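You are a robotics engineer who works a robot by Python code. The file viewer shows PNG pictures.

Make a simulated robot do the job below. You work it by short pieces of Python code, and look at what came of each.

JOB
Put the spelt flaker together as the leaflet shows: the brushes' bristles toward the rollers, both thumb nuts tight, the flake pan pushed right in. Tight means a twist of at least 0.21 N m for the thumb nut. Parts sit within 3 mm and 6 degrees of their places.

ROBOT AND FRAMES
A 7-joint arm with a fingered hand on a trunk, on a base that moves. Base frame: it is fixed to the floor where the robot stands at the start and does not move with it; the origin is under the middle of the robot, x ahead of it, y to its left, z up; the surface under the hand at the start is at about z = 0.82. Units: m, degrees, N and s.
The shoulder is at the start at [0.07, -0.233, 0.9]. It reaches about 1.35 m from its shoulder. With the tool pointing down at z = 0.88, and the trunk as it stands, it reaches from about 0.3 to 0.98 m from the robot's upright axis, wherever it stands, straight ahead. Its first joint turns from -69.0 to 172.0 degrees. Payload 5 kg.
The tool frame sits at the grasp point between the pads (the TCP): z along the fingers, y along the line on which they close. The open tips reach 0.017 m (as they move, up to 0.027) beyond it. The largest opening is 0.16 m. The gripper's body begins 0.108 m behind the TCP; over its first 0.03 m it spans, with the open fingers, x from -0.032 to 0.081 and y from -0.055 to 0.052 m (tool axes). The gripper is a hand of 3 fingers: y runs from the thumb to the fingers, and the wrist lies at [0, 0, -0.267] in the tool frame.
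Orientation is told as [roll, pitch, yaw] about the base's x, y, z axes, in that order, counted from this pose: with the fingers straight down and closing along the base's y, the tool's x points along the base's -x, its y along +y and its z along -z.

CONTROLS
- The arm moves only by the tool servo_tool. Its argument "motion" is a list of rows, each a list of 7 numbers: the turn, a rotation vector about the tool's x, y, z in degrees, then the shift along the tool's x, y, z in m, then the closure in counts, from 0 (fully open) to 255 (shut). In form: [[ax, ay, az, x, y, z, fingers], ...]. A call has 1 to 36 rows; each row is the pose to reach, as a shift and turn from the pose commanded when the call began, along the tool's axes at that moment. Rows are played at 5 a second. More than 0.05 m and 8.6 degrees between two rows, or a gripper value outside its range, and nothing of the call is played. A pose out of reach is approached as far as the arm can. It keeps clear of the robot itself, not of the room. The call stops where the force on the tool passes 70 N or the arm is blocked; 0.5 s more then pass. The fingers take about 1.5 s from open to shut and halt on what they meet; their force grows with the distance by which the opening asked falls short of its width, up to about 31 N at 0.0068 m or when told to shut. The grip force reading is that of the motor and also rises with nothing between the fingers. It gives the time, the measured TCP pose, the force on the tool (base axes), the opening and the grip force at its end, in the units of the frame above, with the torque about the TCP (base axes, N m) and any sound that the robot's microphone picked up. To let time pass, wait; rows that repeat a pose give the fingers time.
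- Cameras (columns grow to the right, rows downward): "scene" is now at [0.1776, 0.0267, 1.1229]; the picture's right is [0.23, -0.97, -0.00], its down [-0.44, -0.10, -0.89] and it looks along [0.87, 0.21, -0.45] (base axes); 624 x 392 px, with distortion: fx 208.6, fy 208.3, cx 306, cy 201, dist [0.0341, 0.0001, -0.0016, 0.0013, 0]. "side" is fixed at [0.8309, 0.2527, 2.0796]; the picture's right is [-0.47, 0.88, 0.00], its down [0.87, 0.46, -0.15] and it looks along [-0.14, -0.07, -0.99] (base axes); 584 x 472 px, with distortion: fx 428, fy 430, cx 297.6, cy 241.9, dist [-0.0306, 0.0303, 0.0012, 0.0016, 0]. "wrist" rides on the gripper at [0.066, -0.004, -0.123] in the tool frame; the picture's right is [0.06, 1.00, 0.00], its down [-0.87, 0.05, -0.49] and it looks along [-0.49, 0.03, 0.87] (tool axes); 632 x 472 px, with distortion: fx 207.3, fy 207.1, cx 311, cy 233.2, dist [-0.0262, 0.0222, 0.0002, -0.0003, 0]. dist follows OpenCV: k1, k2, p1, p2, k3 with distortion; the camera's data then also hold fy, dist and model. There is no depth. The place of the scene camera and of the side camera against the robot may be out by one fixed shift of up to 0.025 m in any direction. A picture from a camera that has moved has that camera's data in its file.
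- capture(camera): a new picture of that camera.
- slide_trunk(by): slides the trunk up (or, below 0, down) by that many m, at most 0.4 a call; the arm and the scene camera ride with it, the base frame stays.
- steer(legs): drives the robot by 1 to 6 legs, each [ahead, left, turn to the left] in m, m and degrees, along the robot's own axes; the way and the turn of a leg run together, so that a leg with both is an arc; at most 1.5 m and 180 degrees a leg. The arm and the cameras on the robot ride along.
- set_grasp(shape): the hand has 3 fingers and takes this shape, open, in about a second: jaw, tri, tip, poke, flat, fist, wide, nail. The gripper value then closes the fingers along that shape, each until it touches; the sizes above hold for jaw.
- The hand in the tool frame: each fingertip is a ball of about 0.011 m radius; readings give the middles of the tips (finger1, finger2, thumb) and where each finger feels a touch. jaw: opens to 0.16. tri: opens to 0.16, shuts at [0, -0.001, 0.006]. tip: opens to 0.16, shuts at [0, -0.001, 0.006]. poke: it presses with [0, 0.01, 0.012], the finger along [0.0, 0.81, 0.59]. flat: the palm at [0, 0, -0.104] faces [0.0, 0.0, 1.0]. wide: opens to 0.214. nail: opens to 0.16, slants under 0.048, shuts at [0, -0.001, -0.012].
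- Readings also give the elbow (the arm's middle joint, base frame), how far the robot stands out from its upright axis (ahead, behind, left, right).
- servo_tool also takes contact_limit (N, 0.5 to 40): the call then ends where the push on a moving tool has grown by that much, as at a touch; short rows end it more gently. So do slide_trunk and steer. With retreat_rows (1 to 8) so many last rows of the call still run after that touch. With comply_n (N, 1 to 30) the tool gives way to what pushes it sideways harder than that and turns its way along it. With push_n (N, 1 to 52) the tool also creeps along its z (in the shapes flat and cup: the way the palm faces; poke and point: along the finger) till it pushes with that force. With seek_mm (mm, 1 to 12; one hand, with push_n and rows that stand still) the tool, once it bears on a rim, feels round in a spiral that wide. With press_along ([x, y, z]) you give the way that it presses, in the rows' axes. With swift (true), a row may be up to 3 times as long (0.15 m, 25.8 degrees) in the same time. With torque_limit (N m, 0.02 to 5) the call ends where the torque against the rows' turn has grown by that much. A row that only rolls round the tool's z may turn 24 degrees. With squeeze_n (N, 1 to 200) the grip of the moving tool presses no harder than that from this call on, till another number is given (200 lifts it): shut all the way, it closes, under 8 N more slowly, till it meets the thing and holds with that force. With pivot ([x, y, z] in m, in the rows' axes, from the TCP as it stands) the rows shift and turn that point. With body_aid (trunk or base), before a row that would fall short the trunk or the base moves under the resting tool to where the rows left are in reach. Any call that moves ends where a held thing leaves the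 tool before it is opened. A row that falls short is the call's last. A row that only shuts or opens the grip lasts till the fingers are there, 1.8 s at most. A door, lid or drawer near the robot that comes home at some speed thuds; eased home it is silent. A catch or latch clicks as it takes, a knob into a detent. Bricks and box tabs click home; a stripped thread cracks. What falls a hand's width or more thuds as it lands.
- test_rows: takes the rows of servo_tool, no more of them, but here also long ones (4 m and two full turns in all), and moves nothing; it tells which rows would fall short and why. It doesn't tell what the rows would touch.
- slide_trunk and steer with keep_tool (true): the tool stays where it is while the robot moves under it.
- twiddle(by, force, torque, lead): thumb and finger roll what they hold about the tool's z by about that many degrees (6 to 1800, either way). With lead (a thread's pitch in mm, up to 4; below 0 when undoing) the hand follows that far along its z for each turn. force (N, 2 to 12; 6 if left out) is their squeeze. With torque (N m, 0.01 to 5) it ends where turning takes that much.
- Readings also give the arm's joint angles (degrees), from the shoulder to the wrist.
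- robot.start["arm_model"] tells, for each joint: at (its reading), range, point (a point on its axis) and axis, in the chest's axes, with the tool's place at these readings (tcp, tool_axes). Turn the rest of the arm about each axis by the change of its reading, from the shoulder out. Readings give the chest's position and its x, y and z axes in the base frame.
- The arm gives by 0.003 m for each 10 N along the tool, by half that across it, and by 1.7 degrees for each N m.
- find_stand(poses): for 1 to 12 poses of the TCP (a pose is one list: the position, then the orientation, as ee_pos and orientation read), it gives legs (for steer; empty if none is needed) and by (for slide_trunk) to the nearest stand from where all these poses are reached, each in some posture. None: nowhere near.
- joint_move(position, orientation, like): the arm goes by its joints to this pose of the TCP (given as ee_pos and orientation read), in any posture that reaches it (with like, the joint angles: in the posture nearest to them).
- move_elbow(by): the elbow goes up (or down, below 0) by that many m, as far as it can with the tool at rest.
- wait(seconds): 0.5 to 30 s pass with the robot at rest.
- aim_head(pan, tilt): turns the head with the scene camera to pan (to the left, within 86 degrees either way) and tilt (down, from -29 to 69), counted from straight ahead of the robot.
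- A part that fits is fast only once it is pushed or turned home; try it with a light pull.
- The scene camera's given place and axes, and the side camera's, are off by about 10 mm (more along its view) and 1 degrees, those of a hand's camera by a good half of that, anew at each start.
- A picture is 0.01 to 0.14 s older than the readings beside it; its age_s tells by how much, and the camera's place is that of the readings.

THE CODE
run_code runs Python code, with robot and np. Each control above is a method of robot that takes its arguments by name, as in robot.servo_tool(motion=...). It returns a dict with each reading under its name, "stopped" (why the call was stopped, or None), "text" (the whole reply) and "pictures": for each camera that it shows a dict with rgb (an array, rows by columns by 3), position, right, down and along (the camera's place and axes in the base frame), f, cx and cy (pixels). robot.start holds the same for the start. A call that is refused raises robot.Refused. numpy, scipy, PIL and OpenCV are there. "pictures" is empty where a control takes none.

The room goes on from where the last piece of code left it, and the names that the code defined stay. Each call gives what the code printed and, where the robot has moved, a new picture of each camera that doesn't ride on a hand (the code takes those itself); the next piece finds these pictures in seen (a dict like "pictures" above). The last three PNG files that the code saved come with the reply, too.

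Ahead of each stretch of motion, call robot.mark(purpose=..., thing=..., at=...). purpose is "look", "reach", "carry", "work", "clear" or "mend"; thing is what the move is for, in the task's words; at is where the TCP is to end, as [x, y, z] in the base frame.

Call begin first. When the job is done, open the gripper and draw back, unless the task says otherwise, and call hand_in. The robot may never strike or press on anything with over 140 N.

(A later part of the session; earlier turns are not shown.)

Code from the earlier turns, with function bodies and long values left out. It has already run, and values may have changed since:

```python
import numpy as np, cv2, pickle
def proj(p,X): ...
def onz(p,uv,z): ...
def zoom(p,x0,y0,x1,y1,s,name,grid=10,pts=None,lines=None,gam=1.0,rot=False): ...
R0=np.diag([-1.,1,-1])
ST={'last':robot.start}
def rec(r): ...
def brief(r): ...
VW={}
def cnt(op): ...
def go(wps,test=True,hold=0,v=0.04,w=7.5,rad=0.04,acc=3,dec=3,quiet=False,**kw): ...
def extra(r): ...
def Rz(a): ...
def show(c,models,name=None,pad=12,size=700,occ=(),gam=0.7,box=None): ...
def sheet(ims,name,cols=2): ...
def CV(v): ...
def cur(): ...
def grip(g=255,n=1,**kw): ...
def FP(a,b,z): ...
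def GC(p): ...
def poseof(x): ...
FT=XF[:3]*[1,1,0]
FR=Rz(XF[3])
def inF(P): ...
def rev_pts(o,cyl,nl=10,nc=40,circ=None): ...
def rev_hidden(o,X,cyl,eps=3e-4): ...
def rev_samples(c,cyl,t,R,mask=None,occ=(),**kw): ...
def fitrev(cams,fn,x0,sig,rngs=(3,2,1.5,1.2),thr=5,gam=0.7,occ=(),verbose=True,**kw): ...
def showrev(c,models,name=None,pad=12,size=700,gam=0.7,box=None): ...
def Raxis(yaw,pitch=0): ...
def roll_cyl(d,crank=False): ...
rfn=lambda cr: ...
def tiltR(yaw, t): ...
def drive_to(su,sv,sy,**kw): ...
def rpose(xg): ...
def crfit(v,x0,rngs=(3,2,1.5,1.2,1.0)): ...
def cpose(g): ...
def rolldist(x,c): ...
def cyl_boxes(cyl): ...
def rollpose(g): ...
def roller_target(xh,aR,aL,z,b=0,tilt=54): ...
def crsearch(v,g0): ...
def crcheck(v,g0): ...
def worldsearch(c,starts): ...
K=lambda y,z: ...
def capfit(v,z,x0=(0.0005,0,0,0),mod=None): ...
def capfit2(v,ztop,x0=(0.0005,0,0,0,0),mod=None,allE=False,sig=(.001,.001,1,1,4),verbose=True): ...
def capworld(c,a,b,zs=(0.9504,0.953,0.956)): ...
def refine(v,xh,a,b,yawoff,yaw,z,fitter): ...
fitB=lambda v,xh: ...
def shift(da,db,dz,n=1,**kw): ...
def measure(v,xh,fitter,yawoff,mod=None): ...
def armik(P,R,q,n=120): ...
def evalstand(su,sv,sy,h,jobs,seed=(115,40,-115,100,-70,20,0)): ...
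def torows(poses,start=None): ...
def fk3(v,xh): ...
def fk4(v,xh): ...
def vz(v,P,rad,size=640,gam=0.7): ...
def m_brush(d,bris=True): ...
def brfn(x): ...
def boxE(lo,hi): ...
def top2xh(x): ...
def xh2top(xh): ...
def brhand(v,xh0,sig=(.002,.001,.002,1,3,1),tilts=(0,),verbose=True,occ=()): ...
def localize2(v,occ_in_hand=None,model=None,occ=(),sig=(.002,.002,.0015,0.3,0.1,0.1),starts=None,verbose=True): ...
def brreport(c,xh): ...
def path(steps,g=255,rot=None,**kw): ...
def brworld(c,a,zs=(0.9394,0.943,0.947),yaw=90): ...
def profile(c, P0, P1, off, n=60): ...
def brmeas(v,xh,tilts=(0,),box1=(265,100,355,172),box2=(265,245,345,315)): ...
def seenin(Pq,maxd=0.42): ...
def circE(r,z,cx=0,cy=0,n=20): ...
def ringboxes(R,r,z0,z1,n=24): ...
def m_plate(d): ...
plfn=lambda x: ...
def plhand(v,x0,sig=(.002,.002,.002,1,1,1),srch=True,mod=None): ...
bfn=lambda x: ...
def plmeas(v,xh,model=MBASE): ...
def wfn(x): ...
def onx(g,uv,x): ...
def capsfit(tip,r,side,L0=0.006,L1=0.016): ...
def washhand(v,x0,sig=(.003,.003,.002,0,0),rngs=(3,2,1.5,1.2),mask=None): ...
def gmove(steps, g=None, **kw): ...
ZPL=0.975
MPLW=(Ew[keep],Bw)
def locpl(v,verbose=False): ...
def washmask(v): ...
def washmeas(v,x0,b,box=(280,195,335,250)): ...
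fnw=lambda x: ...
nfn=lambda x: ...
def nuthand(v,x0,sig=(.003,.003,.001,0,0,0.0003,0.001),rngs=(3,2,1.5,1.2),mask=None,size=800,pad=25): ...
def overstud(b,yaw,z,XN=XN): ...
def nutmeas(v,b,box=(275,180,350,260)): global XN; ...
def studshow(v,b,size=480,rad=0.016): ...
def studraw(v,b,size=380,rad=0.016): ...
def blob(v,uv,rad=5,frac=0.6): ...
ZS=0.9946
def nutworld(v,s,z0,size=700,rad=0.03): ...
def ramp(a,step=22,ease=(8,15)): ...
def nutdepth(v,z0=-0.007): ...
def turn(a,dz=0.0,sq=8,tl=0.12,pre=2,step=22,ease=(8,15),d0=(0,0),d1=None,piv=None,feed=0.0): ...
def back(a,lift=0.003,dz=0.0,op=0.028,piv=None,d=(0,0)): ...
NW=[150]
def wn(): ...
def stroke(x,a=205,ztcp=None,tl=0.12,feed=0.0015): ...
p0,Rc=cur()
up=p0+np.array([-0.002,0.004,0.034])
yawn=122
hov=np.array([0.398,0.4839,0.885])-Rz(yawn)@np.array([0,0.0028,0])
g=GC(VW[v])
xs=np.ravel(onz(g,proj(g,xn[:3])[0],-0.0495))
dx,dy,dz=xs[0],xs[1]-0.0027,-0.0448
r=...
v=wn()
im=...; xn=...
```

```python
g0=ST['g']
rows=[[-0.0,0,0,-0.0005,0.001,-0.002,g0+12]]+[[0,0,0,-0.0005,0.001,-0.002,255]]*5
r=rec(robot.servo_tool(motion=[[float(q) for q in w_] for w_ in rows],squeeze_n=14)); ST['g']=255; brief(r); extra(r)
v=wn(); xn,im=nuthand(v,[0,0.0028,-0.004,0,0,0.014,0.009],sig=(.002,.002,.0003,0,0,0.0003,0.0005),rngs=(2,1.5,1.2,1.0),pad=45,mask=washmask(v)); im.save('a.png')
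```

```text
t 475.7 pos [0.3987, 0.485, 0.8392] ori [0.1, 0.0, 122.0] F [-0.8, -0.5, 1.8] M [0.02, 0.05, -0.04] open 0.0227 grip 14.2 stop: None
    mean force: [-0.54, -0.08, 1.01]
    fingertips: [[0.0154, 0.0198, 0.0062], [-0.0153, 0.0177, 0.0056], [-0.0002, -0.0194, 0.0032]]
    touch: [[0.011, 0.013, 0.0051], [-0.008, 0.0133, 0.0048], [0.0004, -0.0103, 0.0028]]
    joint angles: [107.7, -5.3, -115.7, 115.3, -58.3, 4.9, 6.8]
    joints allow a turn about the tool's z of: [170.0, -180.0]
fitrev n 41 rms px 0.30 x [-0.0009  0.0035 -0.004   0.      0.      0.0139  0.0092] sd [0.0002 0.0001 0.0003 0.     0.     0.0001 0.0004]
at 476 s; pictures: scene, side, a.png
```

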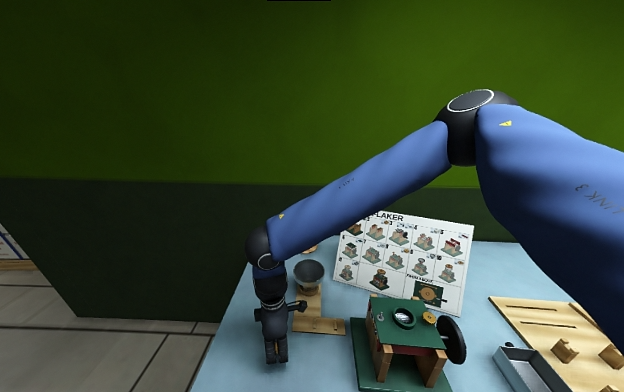

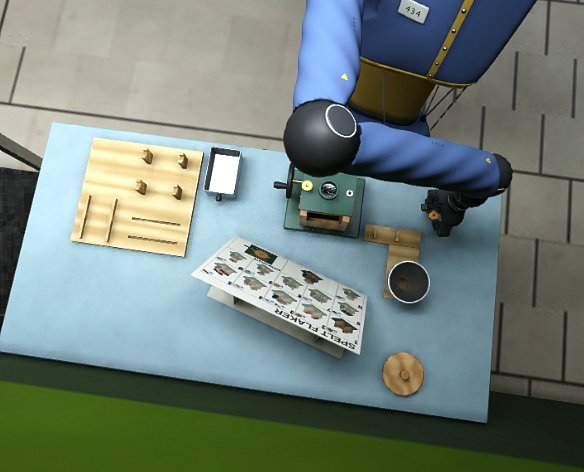

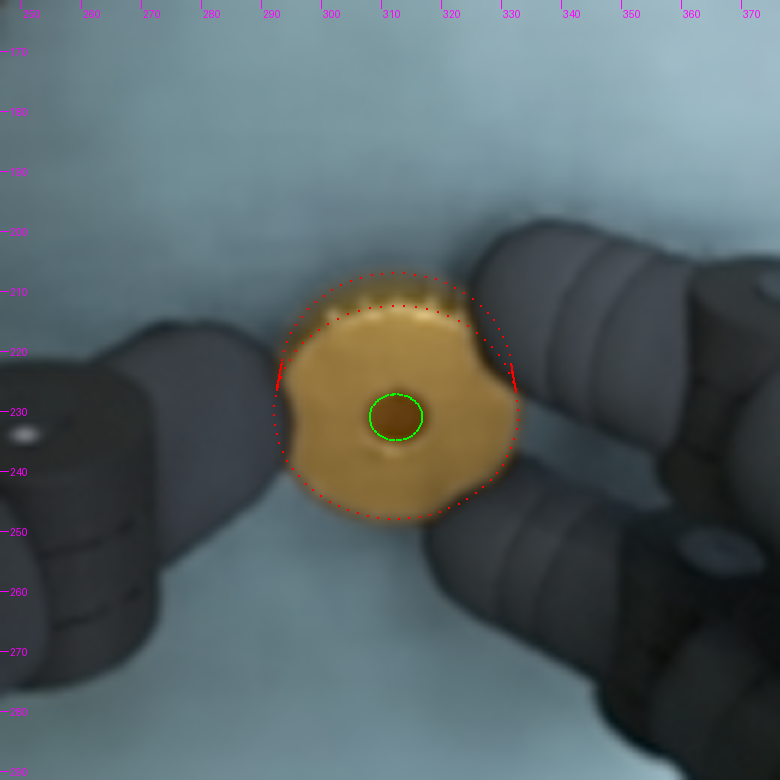

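```python
XN=np.array([-0.0007,0.0034,-0.004])
p0,Rc=cur()
hov=overstud(0.0568,135,1.030,XN)
robot.mark(purpose='carry',thing='thumb nut',at=[float(q) for q in overstud(0.0568,135,1.0,XN)])
r=go([(p0+[0,0,0.04],122),([0.42,0.43,0.98],126),([0.47,0.29,1.06],133),(hov+[0,0,0.02],135),(hov,135)],v=0.04,rad=0.05)
if r is not None:
    extra(r); v=wn(); xn,c,nf=nutmeas(v,0.0574,box=(280,175,345,255))
```

```text
t 478.7 pos [0.5, 0.2364, 1.0268] ori [-0.1, 0.0, 135.0] F [-0.4, 0.4, 0.2] M [-0.01, 0.0, -0.02] open 0.0209 grip 13.8 stop: None
    fingertips: [[0.0154, 0.0198, 0.0062], [-0.0145, 0.0174, 0.0051], [0.0002, -0.0205, 0.0036]]
    touch: [[0.0105, 0.0129, 0.0051], [-0.0078, 0.0133, 0.0055], [0.0007, -0.0095, 0.0035]]
    joint angles: [125.3, 27.0, -115.1, 131.3, -63.8, 18.0, -22.5]
    joints allow a turn about the tool's z of: [190.0, -150.0]
    fingertips: [[0.0154, 0.0198, 0.0062], [-0.0145, 0.0174, 0.0051], [0.0002, -0.0205, 0.0036]]
    touch: [[0.0105, 0.0129, 0.0051], [-0.0078, 0.0133, 0.0055], [0.0007, -0.0095, 0.0035]]
    joint angles: [125.3, 27.0, -115.1, 131.3, -63.8, 18.0, -22.5]
    joints allow a turn about the tool's z of: [190.0, -150.0]
D [ 0.0009 -0.0008 -0.0005  0.0009 -0.0003  0.0057]
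fitrev n 37 rms px 0.38 x [-0.001   0.0032 -0.004   0.      0.      0.014   0.0097] sd [0.0002 0.0001 0.0002 0.     0.     0.0001 0.0006]
nut top in frame [0.0006 0.0521 1.0223] tool z in frame [ 0.0022  0.0029 -1.    ]
None origin 280 175 scale 9 (u=x0+X/s-.5)
at 479 s; pictures: scene, side, a.png
```

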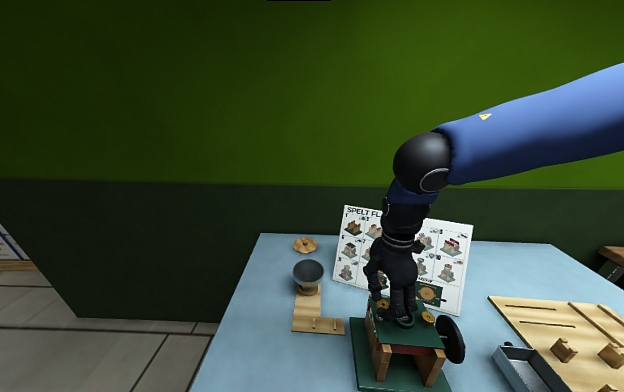

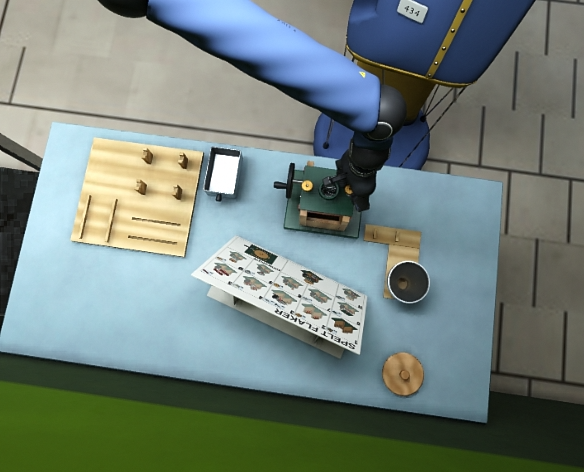

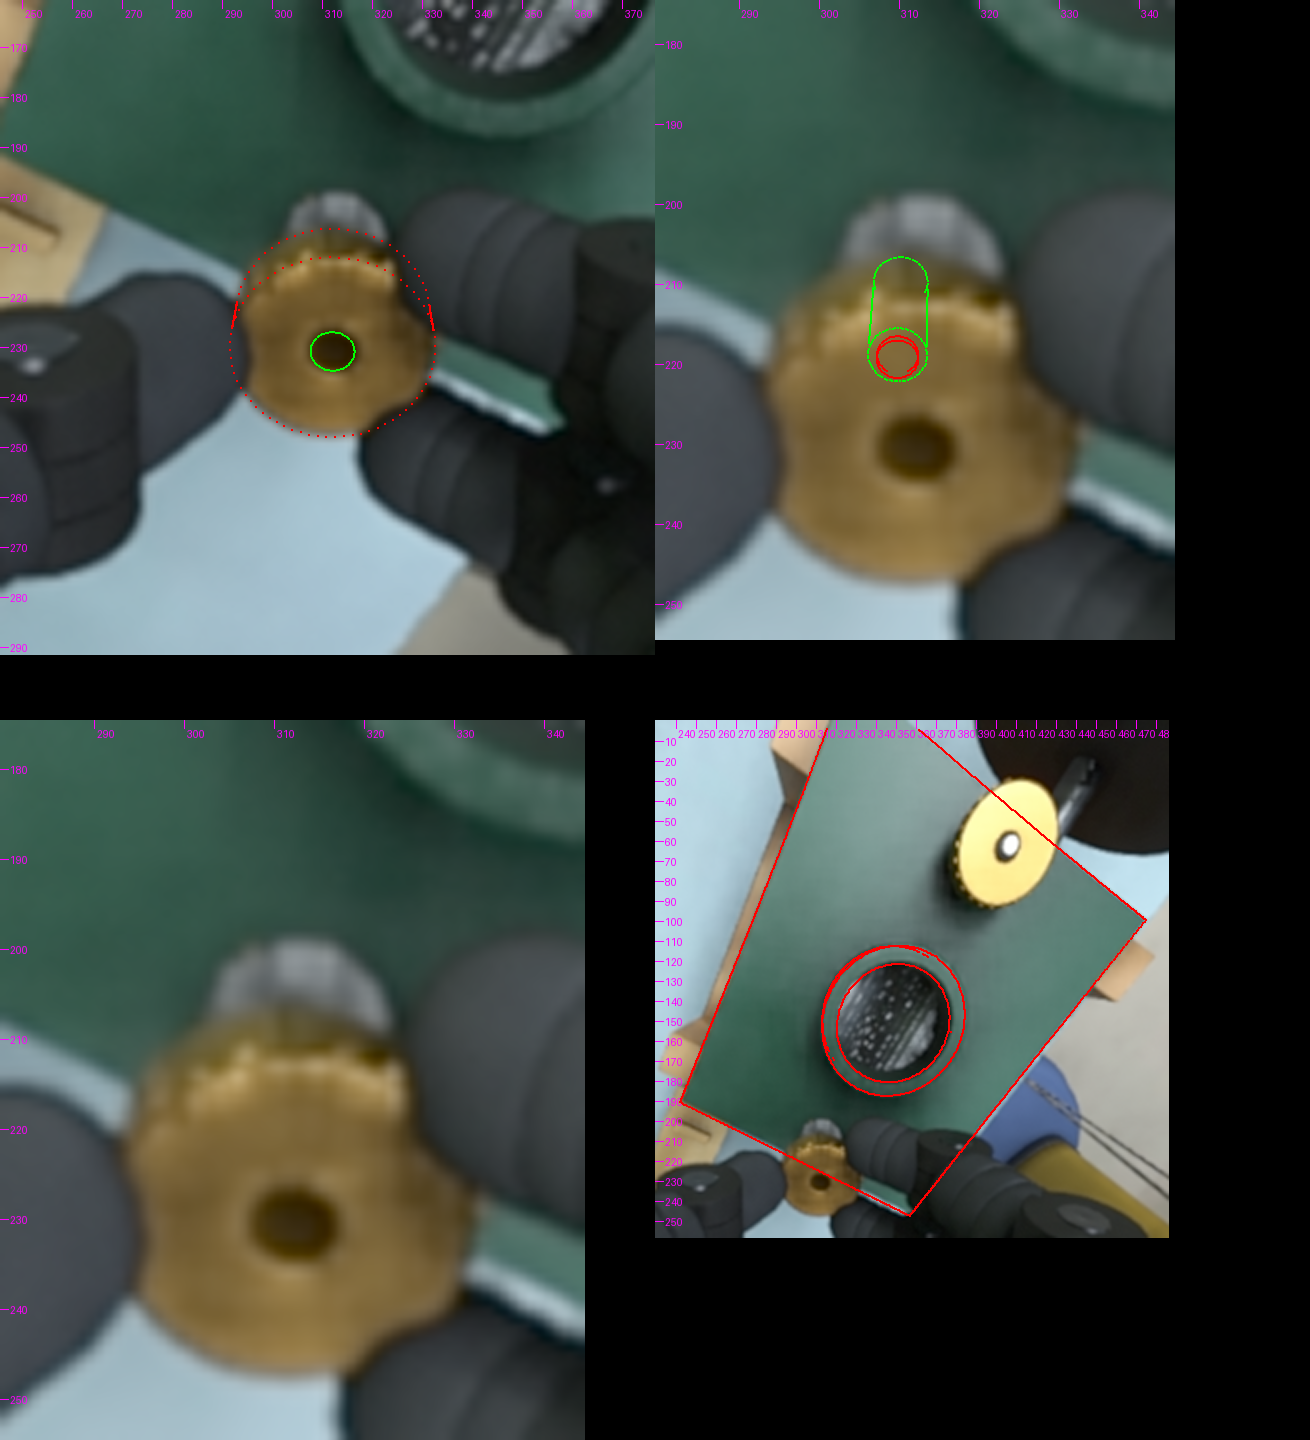

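```python
def leftstud(v,guess=(-0.0014,0.0553)):
    c=CV(v); uv=proj(c,FP(-0.0005,-0.057,ZS))[0]; b_=blob(v,uv,5,0.5); b_=blob(v,b_,5,0.5)
    sr=inF(np.ravel(onz(c,b_,ZS))); print('right stud tip',np.round(b_,1),np.round(sr,4))
    c=dict(c); m=washmask(v).astype(np.uint8); 
    hsv=VW[v]['rgb'].astype(int); m|=cv2.dilate(((hsv[...,0]-hsv[...,2])>25).astype(np.uint8),np.ones((3,3),np.uint8)); c['mask']=m>0
    fn=lambda x:([[ZPL+0.0015,ZPL+0.0016,x[2]]],FP(x[0],x[1],0),FR)
    x=fitrev([c],fn,[*guess,0.0089],(.002,.002,.00003),rngs=(2,1.5,1.2),nc=60,nl=1)
    return sr,x,showrev(c,[fn(x)],size=600,pad=12,gam=0.6),vz(v,FP(sr[0],sr[1],ZS),0.008,size=600)
sr,xw,im1,im2=leftstud(v); sheet([im1,im2],'a.png',2)
```

```text
right stud tip [407.4  62. ] [-0.0007 -0.0574  0.9946]
fitrev n 67 rms px 0.21 x [-0.001   0.0549  0.0089] sd [0.0001 0.0001 0.    ]
at 479 s; pictures: a.png
```

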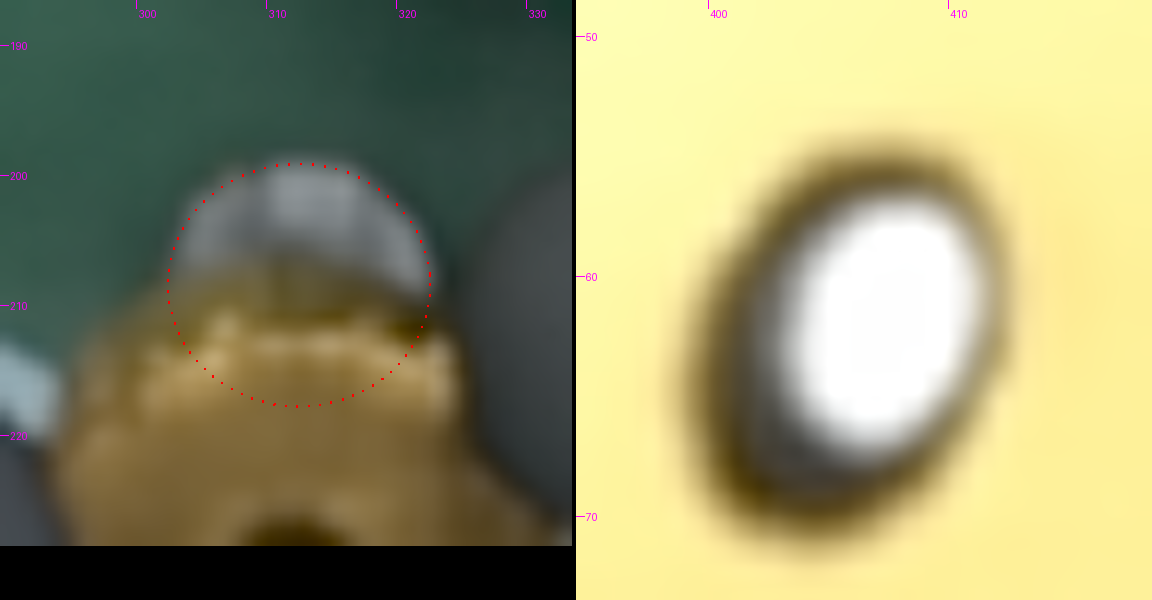

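```python
SL=np.array([-0.0011,0.0551])
da,db=SL-nf[:2]; print(da,db)
r=path([(da*0.6,db*0.6,-0.003),(da,db,-0.007),(da,db,-0.0095)],contact_limit=2.5)
v=wn(); xn,c,nf=nutmeas(v,0.0551,box=(280,175,345,255)); sr,xw,im1,im2=leftstud(v)
```

```text
-0.0016899719000875082 0.0029917132884029196
t 479.8 pos [0.4982, 0.24, 1.0196] ori [-0.1, 0.0, 135.0] F [0.6, 0.4, -0.9] M [-0.01, 0.01, 0.02] open 0.0209 grip 13.9 stop: None
   F in frame [ 0.7006  0.1707 -0.9   ] M [-0.006   0.0128  0.02  ]
D [ 0.0003 -0.0016 -0.0016  0.     -0.0007  0.0067]
fitrev n 37 rms px 0.43 x [-0.0012  0.0031 -0.004   0.      0.      0.0141  0.009 ] sd [0.0002 0.0001 0.0002 0.     0.     0.0001 0.0005]
nut top in frame [-0.0005  0.0557  1.0138] tool z in frame [ 0.0027  0.0007 -1.    ]
None origin 280 175 scale 9 (u=x0+X/s-.5)
right stud tip [416.7  49.3] [-0.0006 -0.0572  0.9946]
fitrev n 53 rms px 0.25 x [-0.0009  0.055   0.0089] sd [0.0001 0.0001 0.    ]
at 480 s; pictures: scene, side, a.png
```

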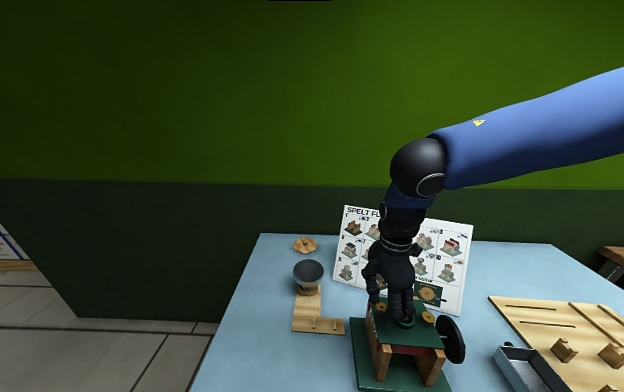

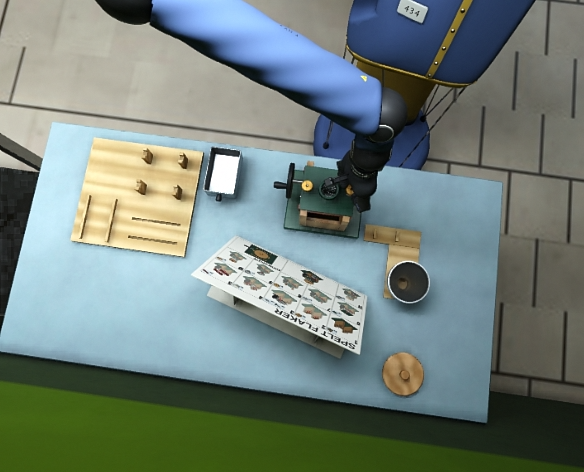

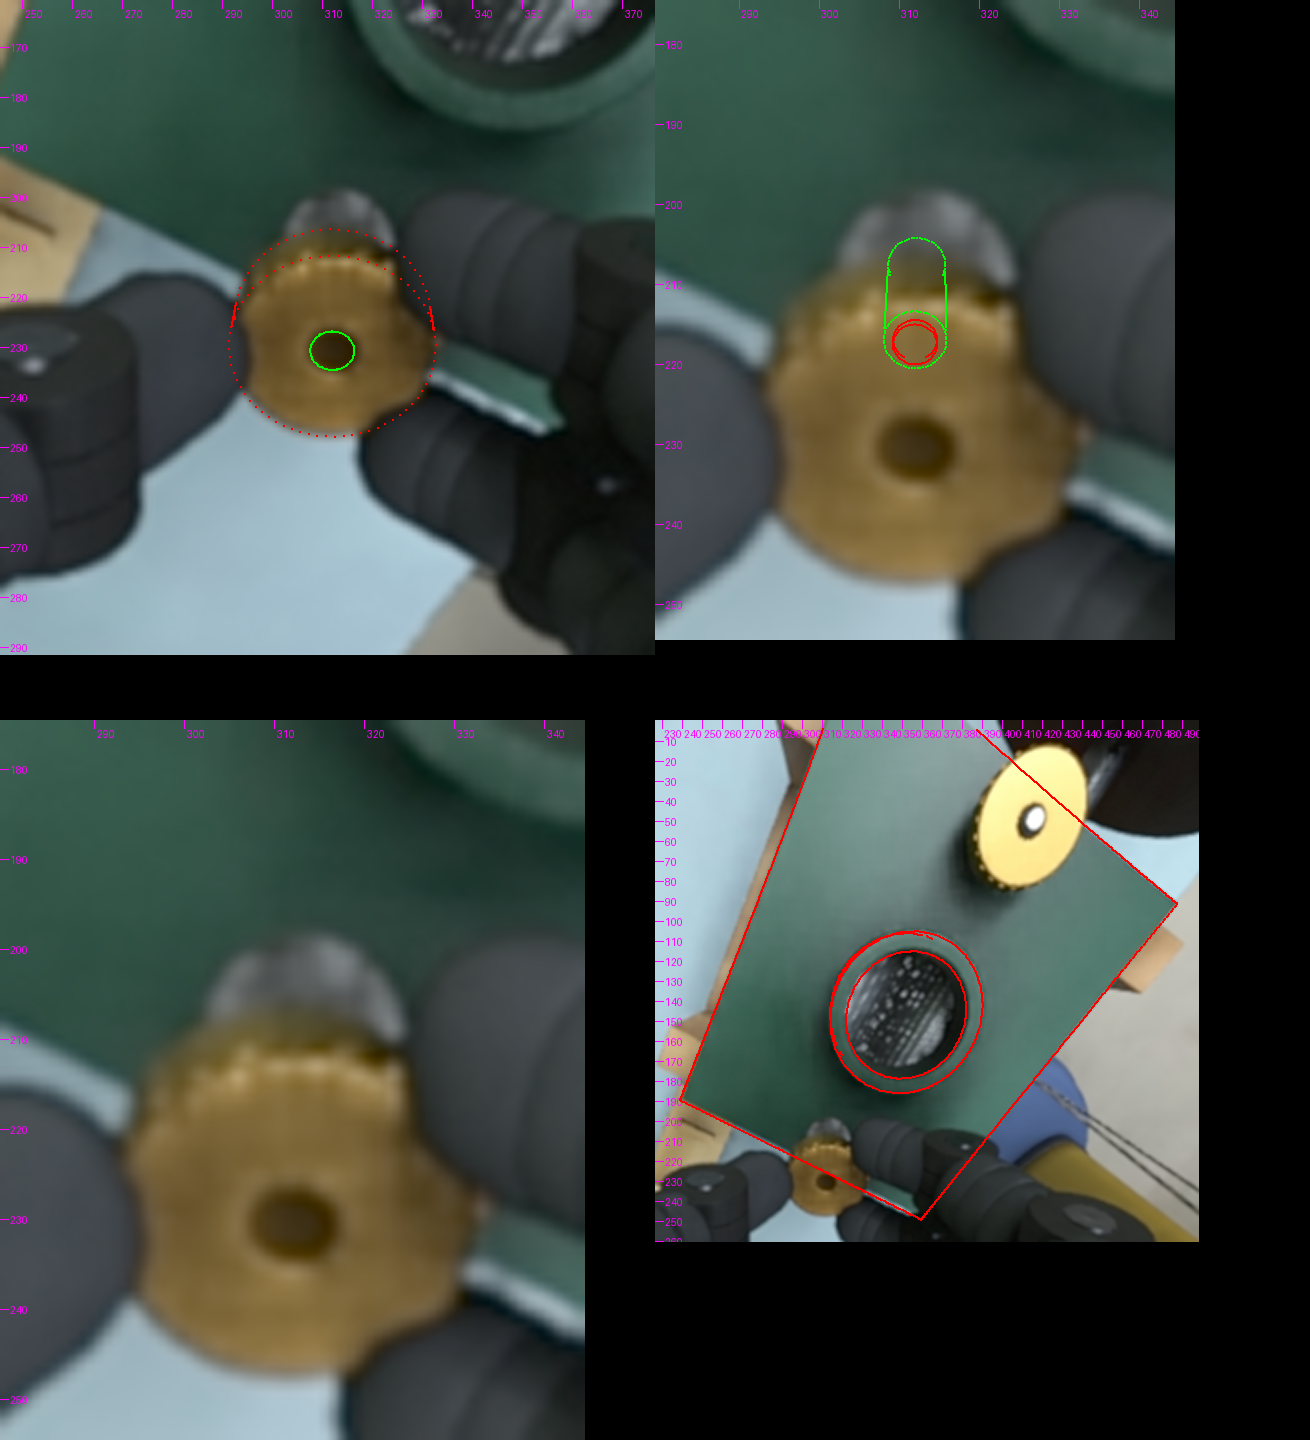

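```python
da,db=-0.0005,-0.0005
r=path([(da,db,-z) for z in (0.002,0.004,0.006,0.008,0.011,0.014,0.017,0.019,0.021)],contact_limit=3); extra(r)
v=wn(); xn,c,nf=nutmeas(v,0.0551,box=(280,175,345,255))
```

```text
t 481.9 pos [0.4976, 0.2396, 1.0043] ori [-0.1, 0.0, 135.1] F [2.5, -0.5, -0.6] M [-0.01, -0.03, 0.04] open 0.0199 grip 13.8 stop: stopped in row 8: the force on the tool changed by as much as was asked; the commanded pose now lies on the row's line, as far along as the tool got
   F in frame [ 2.1783 -1.3248 -0.6   ] M [-0.0197 -0.0248  0.04  ]
    fingertips: [[0.0154, 0.0198, 0.0062], [-0.0145, 0.0174, 0.0051], [0.0002, -0.0205, 0.0036]]
    touch: [[0.0101, 0.0135, 0.0056], [-0.0076, 0.0121, 0.0049], [0.0008, -0.0118, 0.0043]]
    joint angles: [123.1, 26.3, -115.5, 131.7, -63.5, 15.4, -21.7]
    joints allow a turn about the tool's z of: [190.0, -150.0]
    stopped in row 8: the force on the tool changed by as much as was asked; the commanded pose now lies on the row's line, as far along as the tool got
D [ 0.0006 -0.0012 -0.0014  0.0006  0.      0.0031]
fitrev n 48 rms px 0.71 x [-0.0017  0.0032 -0.004   0.      0.      0.0139  0.0001] sd [0.0002 0.0001 0.0002 0.     0.     0.0001 0.0003]
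nut top in frame [-0.0014  0.0553  0.9987] tool z in frame [ 0.0029  0.0013 -1.    ]
None origin 280 175 scale 9 (u=x0+X/s-.5)
at 482 s; pictures: scene, side, a.png
```

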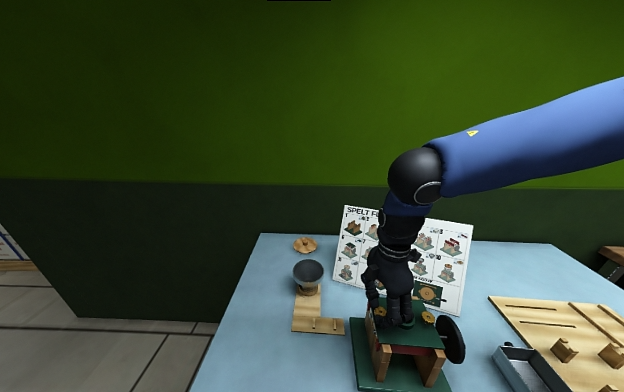

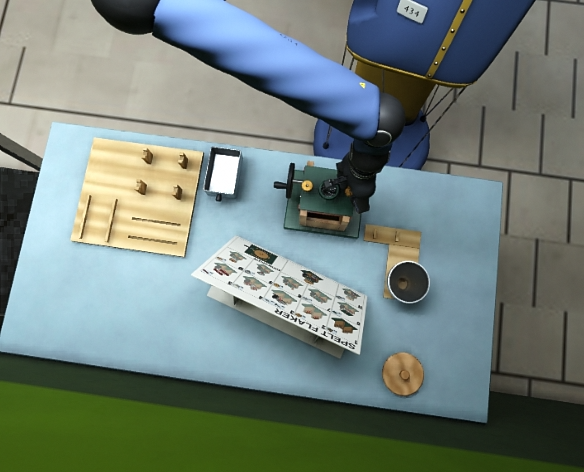

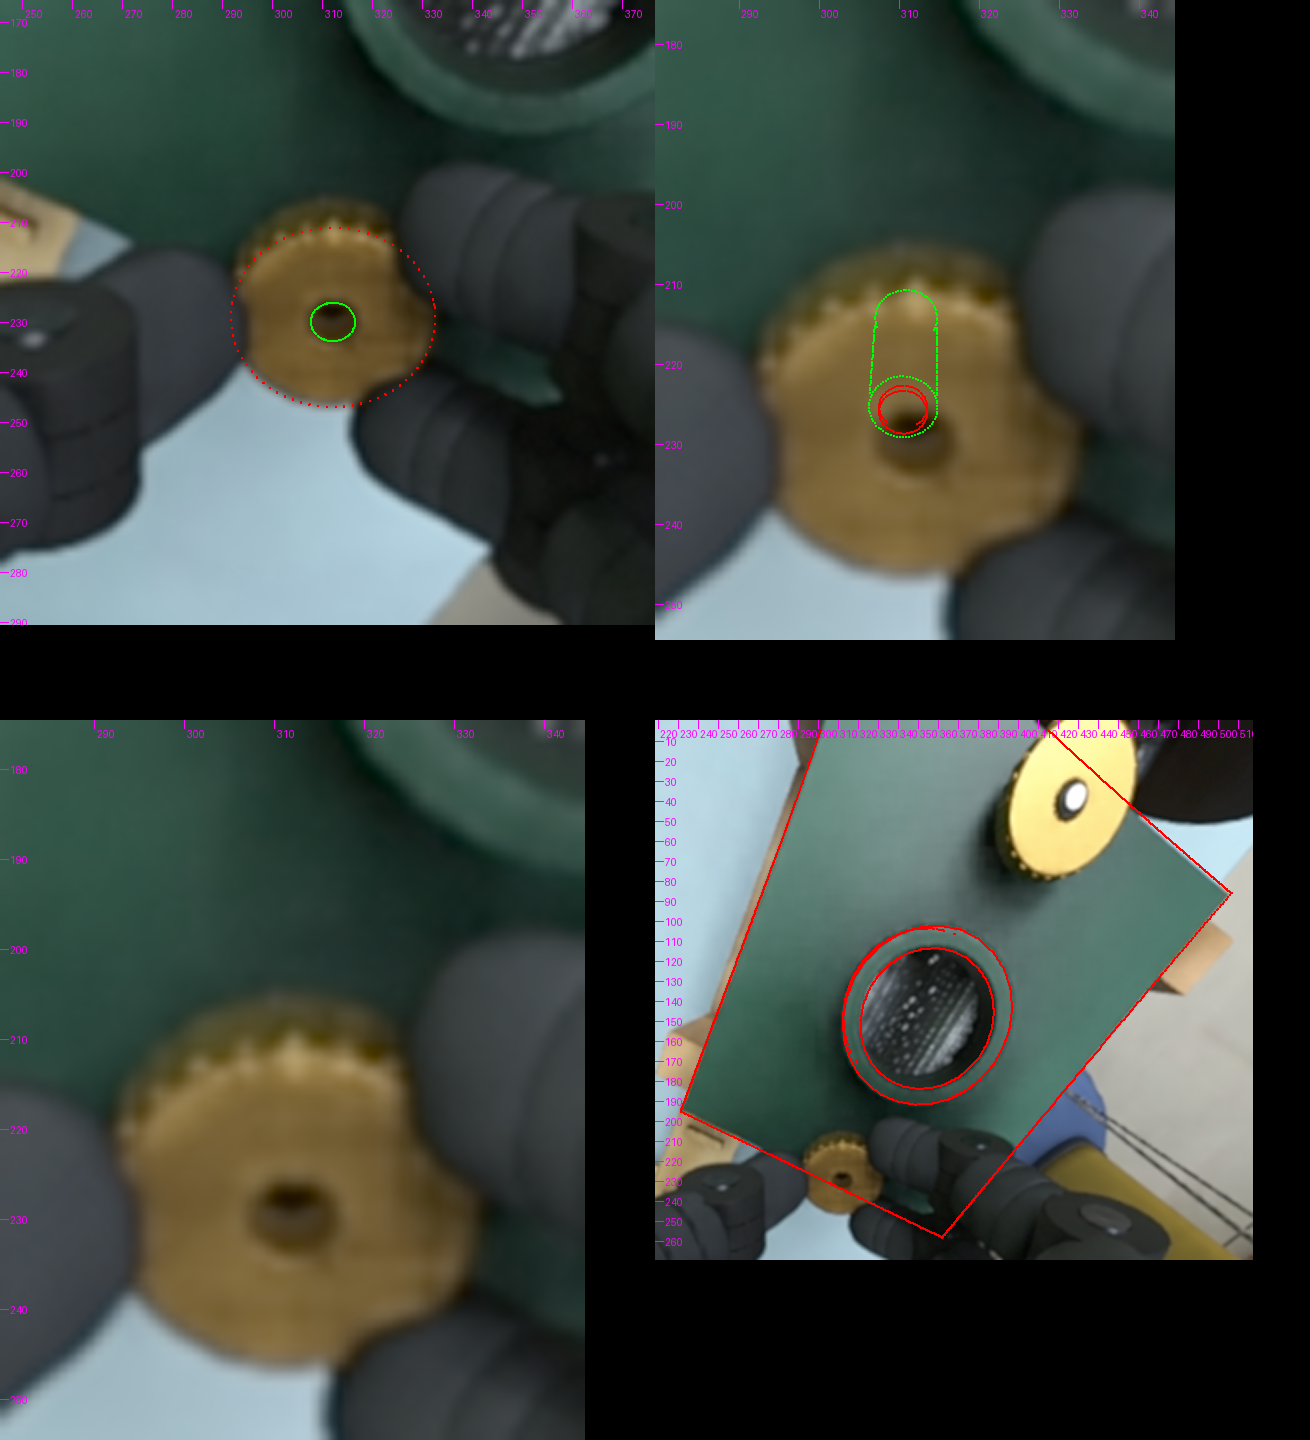

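```python
robot.mark(purpose='work',thing='thumb nut',at=[float(q) for q in overstud(0.0563,110,0.996,XN)])
_,Rc=cur(); d=Rc.T@(FR@np.array([0.0008,-0.0005,0]))
rows=[[0,0,0,d[0],d[1],0.001,255],[0,0,0,d[0],d[1],0.002,255]]+[[0,0,a,d[0],d[1],0.002,255] for a in (5,15,30,45,60,70,75)]
r=rec(robot.servo_tool(motion=[[float(q) for q in w_] for w_ in rows],pivot=[0.001,0.0031,0],push_n=2.5,torque_limit=0.12)); brief(r); extra(r)
v=wn(); x,im=nutdepth(v,-0.004); c=locpl(v); print('tcp',inF(c['tp']),'nut top z %.4f'%(c['tp'][2]+x[2])); sheet([im,zoom(VW[v],230,150,400,320,4,None,gam=0.7)],'a.png',2)
```

```text
t 484.2 pos [0.5016, 0.2347, 1.002] ori [0.2, 0.0, 59.9] F [1.3, 0.2, 0.6] M [0.02, 0.04, 0.0] open 0.0196 grip 13.7 stop: None
    fingertips: [[0.0154, 0.0198, 0.0062], [-0.0145, 0.0174, 0.0051], [0.0002, -0.0205, 0.0036]]
    touch: [[0.0111, 0.0131, 0.0058], [-0.0085, 0.0114, 0.0051], [0.0008, -0.011, 0.0039]]
    joint angles: [119.0, 28.2, -110.9, 131.3, -68.5, 14.7, 52.3]
    joints allow a turn about the tool's z of: [120.0, -220.0]
w172 nut [-0.0016  0.0029 -0.0036  0.014 ] uv [311.68 230.37] stud uv [311.81 228.8 ] stud above nut top mm -2.38
D [ 0.0014 -0.0006 -0.0003 -0.0068  0.0021 -0.0014]
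tcp [0.0027 0.0539 1.0015] nut top z 0.9979
None origin 230 150 scale 4 (u=x0+X/s-.5)
at 484 s; pictures: scene, side, a.png
```

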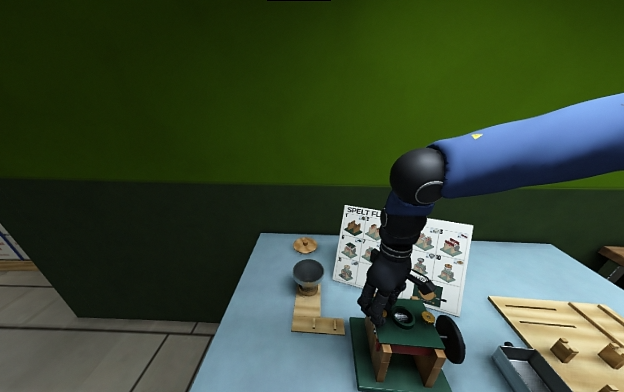

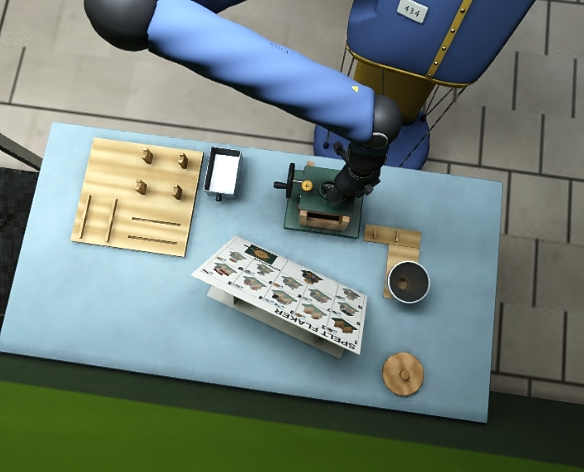

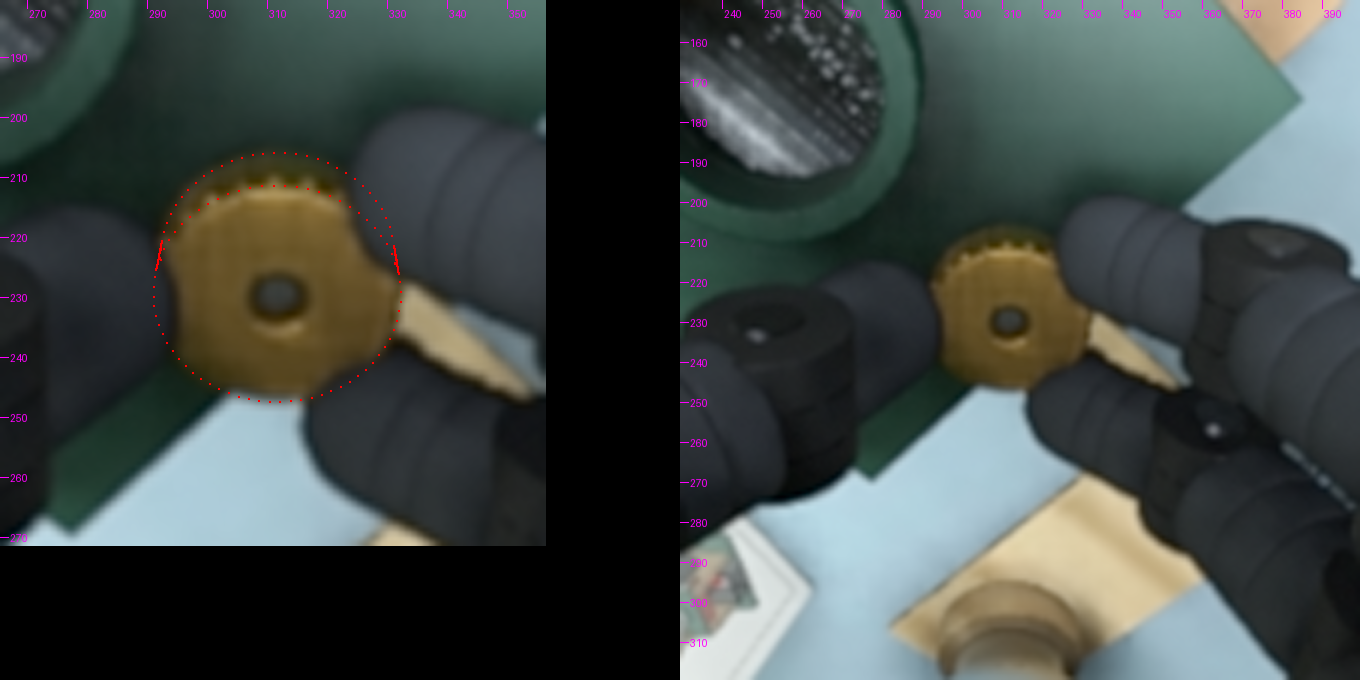

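```python
def stroke(x,a=204,ztcp=None,tl=0.12,feed=0.0005,corr=(0,0)):
    _,Rc=cur(); G=Rc@R0.T; off=np.array([x[0],x[1]-0.0024,0]); d=(G@off)[:2]*0.6
    piv=[float(-(x[0]-0.6*off[0])*0.7),float(x[1]-0.6*off[1]),0.0]
    r=turn(a,d0=d,d1=d+np.array(corr),piv=piv,tl=tl,dz=ztcp or 0.0,feed=feed)
    if r['stopped'] is not None: return r,None,None
    r2=back(a,piv=piv,dz=0,lift=0.004,d=-np.array(corr)); v=wn(); x,im=nutdepth(v,x[2]-0.0005); c=locpl(v); print('tcp',inF(c['tp']),'nut top z %.4f'%(c['tp'][2]+x[2])); return r,x,im
r=back(202,lift=0.006,dz=0.0024,piv=[0.0012,0.0029,0])
v=wn(); x,im0=nutdepth(v,-0.006); c=locpl(v); print('tcp',inF(c['tp']),'nut top z %.4f'%(c['tp'][2]+x[2]))
sheet([im0,zoom(VW[v],230,150,400,320,4,None,gam=0.7),show(c,[(*MPLW,FT,FR)],size=600)],'a.png',3)
```

```text
t 487.1 pos [0.4947, 0.2347, 1.0037] ori [0.0, 0.2, -97.8] F [0.5, -0.5, -0.8] M [0.02, 0.01, -0.03] open 0.028 grip 0.1 stop: None
   ['fingertips: [[0.0142, 0.0248, 0.0065], [-0.0156, 0.0246, 0.0059], [-0.0005, -0.0252, 0.0053]]', 'joint angles: [124.7, 26.1, -117.5, 132.4, -61.4, 15.5, -148.6]']
w173 nut [ 0.001   0.0039 -0.0075  0.014 ] uv [312.9  231.05] stud uv [312.53 229.32] stud above nut top mm -2.63
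D [-0.0004 -0.0013 -0.0013  0.0002 -0.      0.0008]
tcp [-0.0042  0.0553  1.0022] nut top z 0.9947
None origin 230 150 scale 4 (u=x0+X/s-.5)
at 487 s; pictures: scene, side
```

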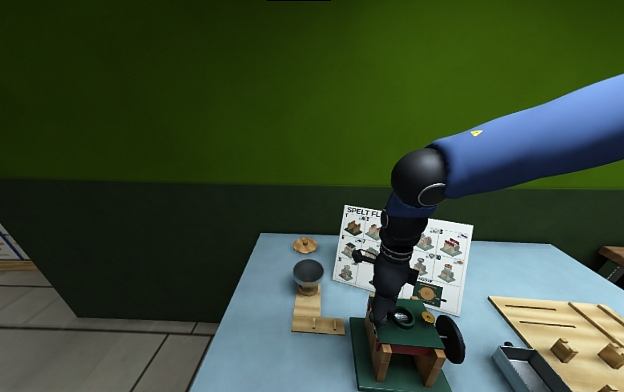

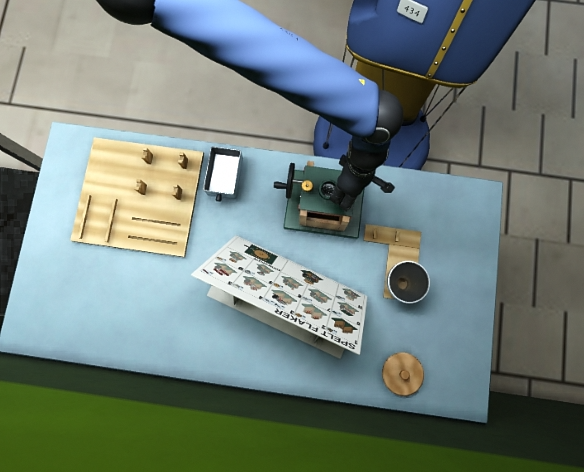

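```python
def runstrokes(n,zwant,tl=0.11):
    global x,r,v
    ims=[]
    for k in range(n):
        zt=CV('w%d'%NW[0])['tp'][2]
        r,x_,im=stroke(x,ztcp=float(np.clip(zwant-zt,-0.001,0.001)),tl=tl)
        if x_ is None:
            print(r['text']); v=wn(); x,im=nutdepth(v,x[2]); ims+=[im,zoom(VW[v],230,150,400,320,3,None,gam=0.7)]; break
        x=x_; ims.append(im)
        if np.linalg.norm(r['ft_force'])>7.5: break
    sheet(ims,'a.png',3)
runstrokes(3,1.0032)
```

```text
t 490.7 pos [0.4993, 0.2339, 1.0043] ori [0.0, -0.1, 57.7] F [-2.4, 3.8, -0.3] M [0.06, 0.03, 0.02] open 0.0187 grip 7.8 stop: None
   ['fingertips: [[0.0156, 0.0181, 0.0054], [-0.0148, 0.0185, 0.0079], [-0.0005, -0.0204, 0.004]]', 'touch: [[0.0104, 0.0123, 0.0069], [-0.0105, 0.0128, 0.0078], [0.0007, -0.0116, 0.0071]]', 'joint angles: [119.5, 28.5, -111.0, 131.6, -68.4, 14.9, 54.5]']
t 493.6 pos [0.4958, 0.2353, 1.0055] ori [-0.3, 0.0, -97.8] F [-0.4, -0.1, -0.4] M [-0.03, 0.02, 0.03] open 0.0283 grip 0.0 stop: None
   ['fingertips: [[0.015, 0.0252, 0.006], [-0.0152, 0.0244, 0.0053], [0.0001, -0.0264, 0.0046]]', 'joint angles: [125.0, 26.0, -117.8, 132.1, -61.2, 15.9, -148.7]']
w174 nut [ 0.0011  0.0025 -0.0086  0.014 ] uv [310.96 230.27] stud uv [310.83 229.04] stud above nut top mm -1.86
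D [ 0.0004 -0.0012 -0.0016  0.0001 -0.     -0.0001]
tcp [-0.0028  0.055   1.0031] nut top z 0.9945
t 497.4 pos [0.4995, 0.2332, 1.0046] ori [0.2, -0.4, 57.5] F [-1.5, 3.0, 2.5] M [0.05, 0.0, 0.03] open 0.0153 grip 8.1 stop: None
   ['fingertips: [[0.0153, 0.0153, 0.0053], [-0.0159, 0.0181, 0.0061], [-0.0001, -0.0185, 0.0039]]', 'touch: [[0.0102, 0.011, 0.0087], [-0.0106, 0.0132, 0.008], [-0.0007, -0.0115, 0.0079]]', 'joint angles: [119.5, 28.8, -111.0, 131.9, -68.2, 14.6, 54.6]']
t 500.4 pos [0.4936, 0.2333, 1.0043] ori [0.2, 0.2, -97.5] F [-1.4, 3.8, 2.8] M [0.01, -0.03, 0.05] open 0.0264 grip 0.1 stop: None
   ['fingertips: [[0.0149, 0.0247, 0.0072], [-0.015, 0.023, 0.0058], [0.0001, -0.0261, 0.0052]]', 'touch: [-, [-0.0208, 0.0279, 0.0136], -]', 'joint angles: [125.0, 26.2, -117.9, 132.5, -61.1, 15.3, -148.8]']
w175 nut [-0.0004  0.0035 -0.0086  0.014 ] uv [312.41 228.45] stud uv [312.13 227.74] stud above nut top mm -1.07
D [ 0.0003 -0.0014 -0.0013  0.0002  0.     -0.0005]
tcp [-0.0044  0.0542  1.0025] nut top z 0.9939
t 503.9 pos [0.5012, 0.2336, 1.0042] ori [0.2, -0.5, 57.6] F [-1.8, 6.4, 3.0] M [0.04, -0.01, 0.03] open 0.0145 grip 8.3 stop: None
   ['fingertips: [[0.0153, 0.0188, 0.0068], [-0.0154, 0.0191, 0.0063], [0.0, -0.0183, 0.0051]]', 'touch: [[0.0099, 0.0134, 0.0079], [-0.0086, 0.0139, 0.0085], [0.0011, -0.0105, 0.0088]]', 'joint angles: [119.4, 28.7, -111.1, 131.6, -68.1, 14.7, 54.3]']
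t 507.1 pos [0.4951, 0.2333, 1.0051] ori [-0.2, 0.2, -97.8] F [0.8, 2.3, 0.5] M [-0.03, -0.03, 0.05] open 0.0277 grip 0.0 stop: None
   ['fingertips: [[0.0151, 0.0248, 0.0069], [-0.0155, 0.0234, 0.0056], [0.0002, -0.0259, 0.0046]]', 'touch: [-, [-0.0208, 0.028, 0.015], -]', 'joint angles: [124.9, 26.2, -117.9, 132.3, -61.1, 15.6, -148.8]']
w176 nut [-0.0001  0.0023 -0.0097  0.014 ] uv [310.83 228.01] stud uv [310.51 227.65] stud above nut top mm -0.54
D [ 0.0008 -0.0004 -0.0018  0.0002  0.     -0.0006]
tcp [-0.0031  0.054   1.0032] nut top z 0.9934
at 507 s; pictures: scene, side, a.png
```

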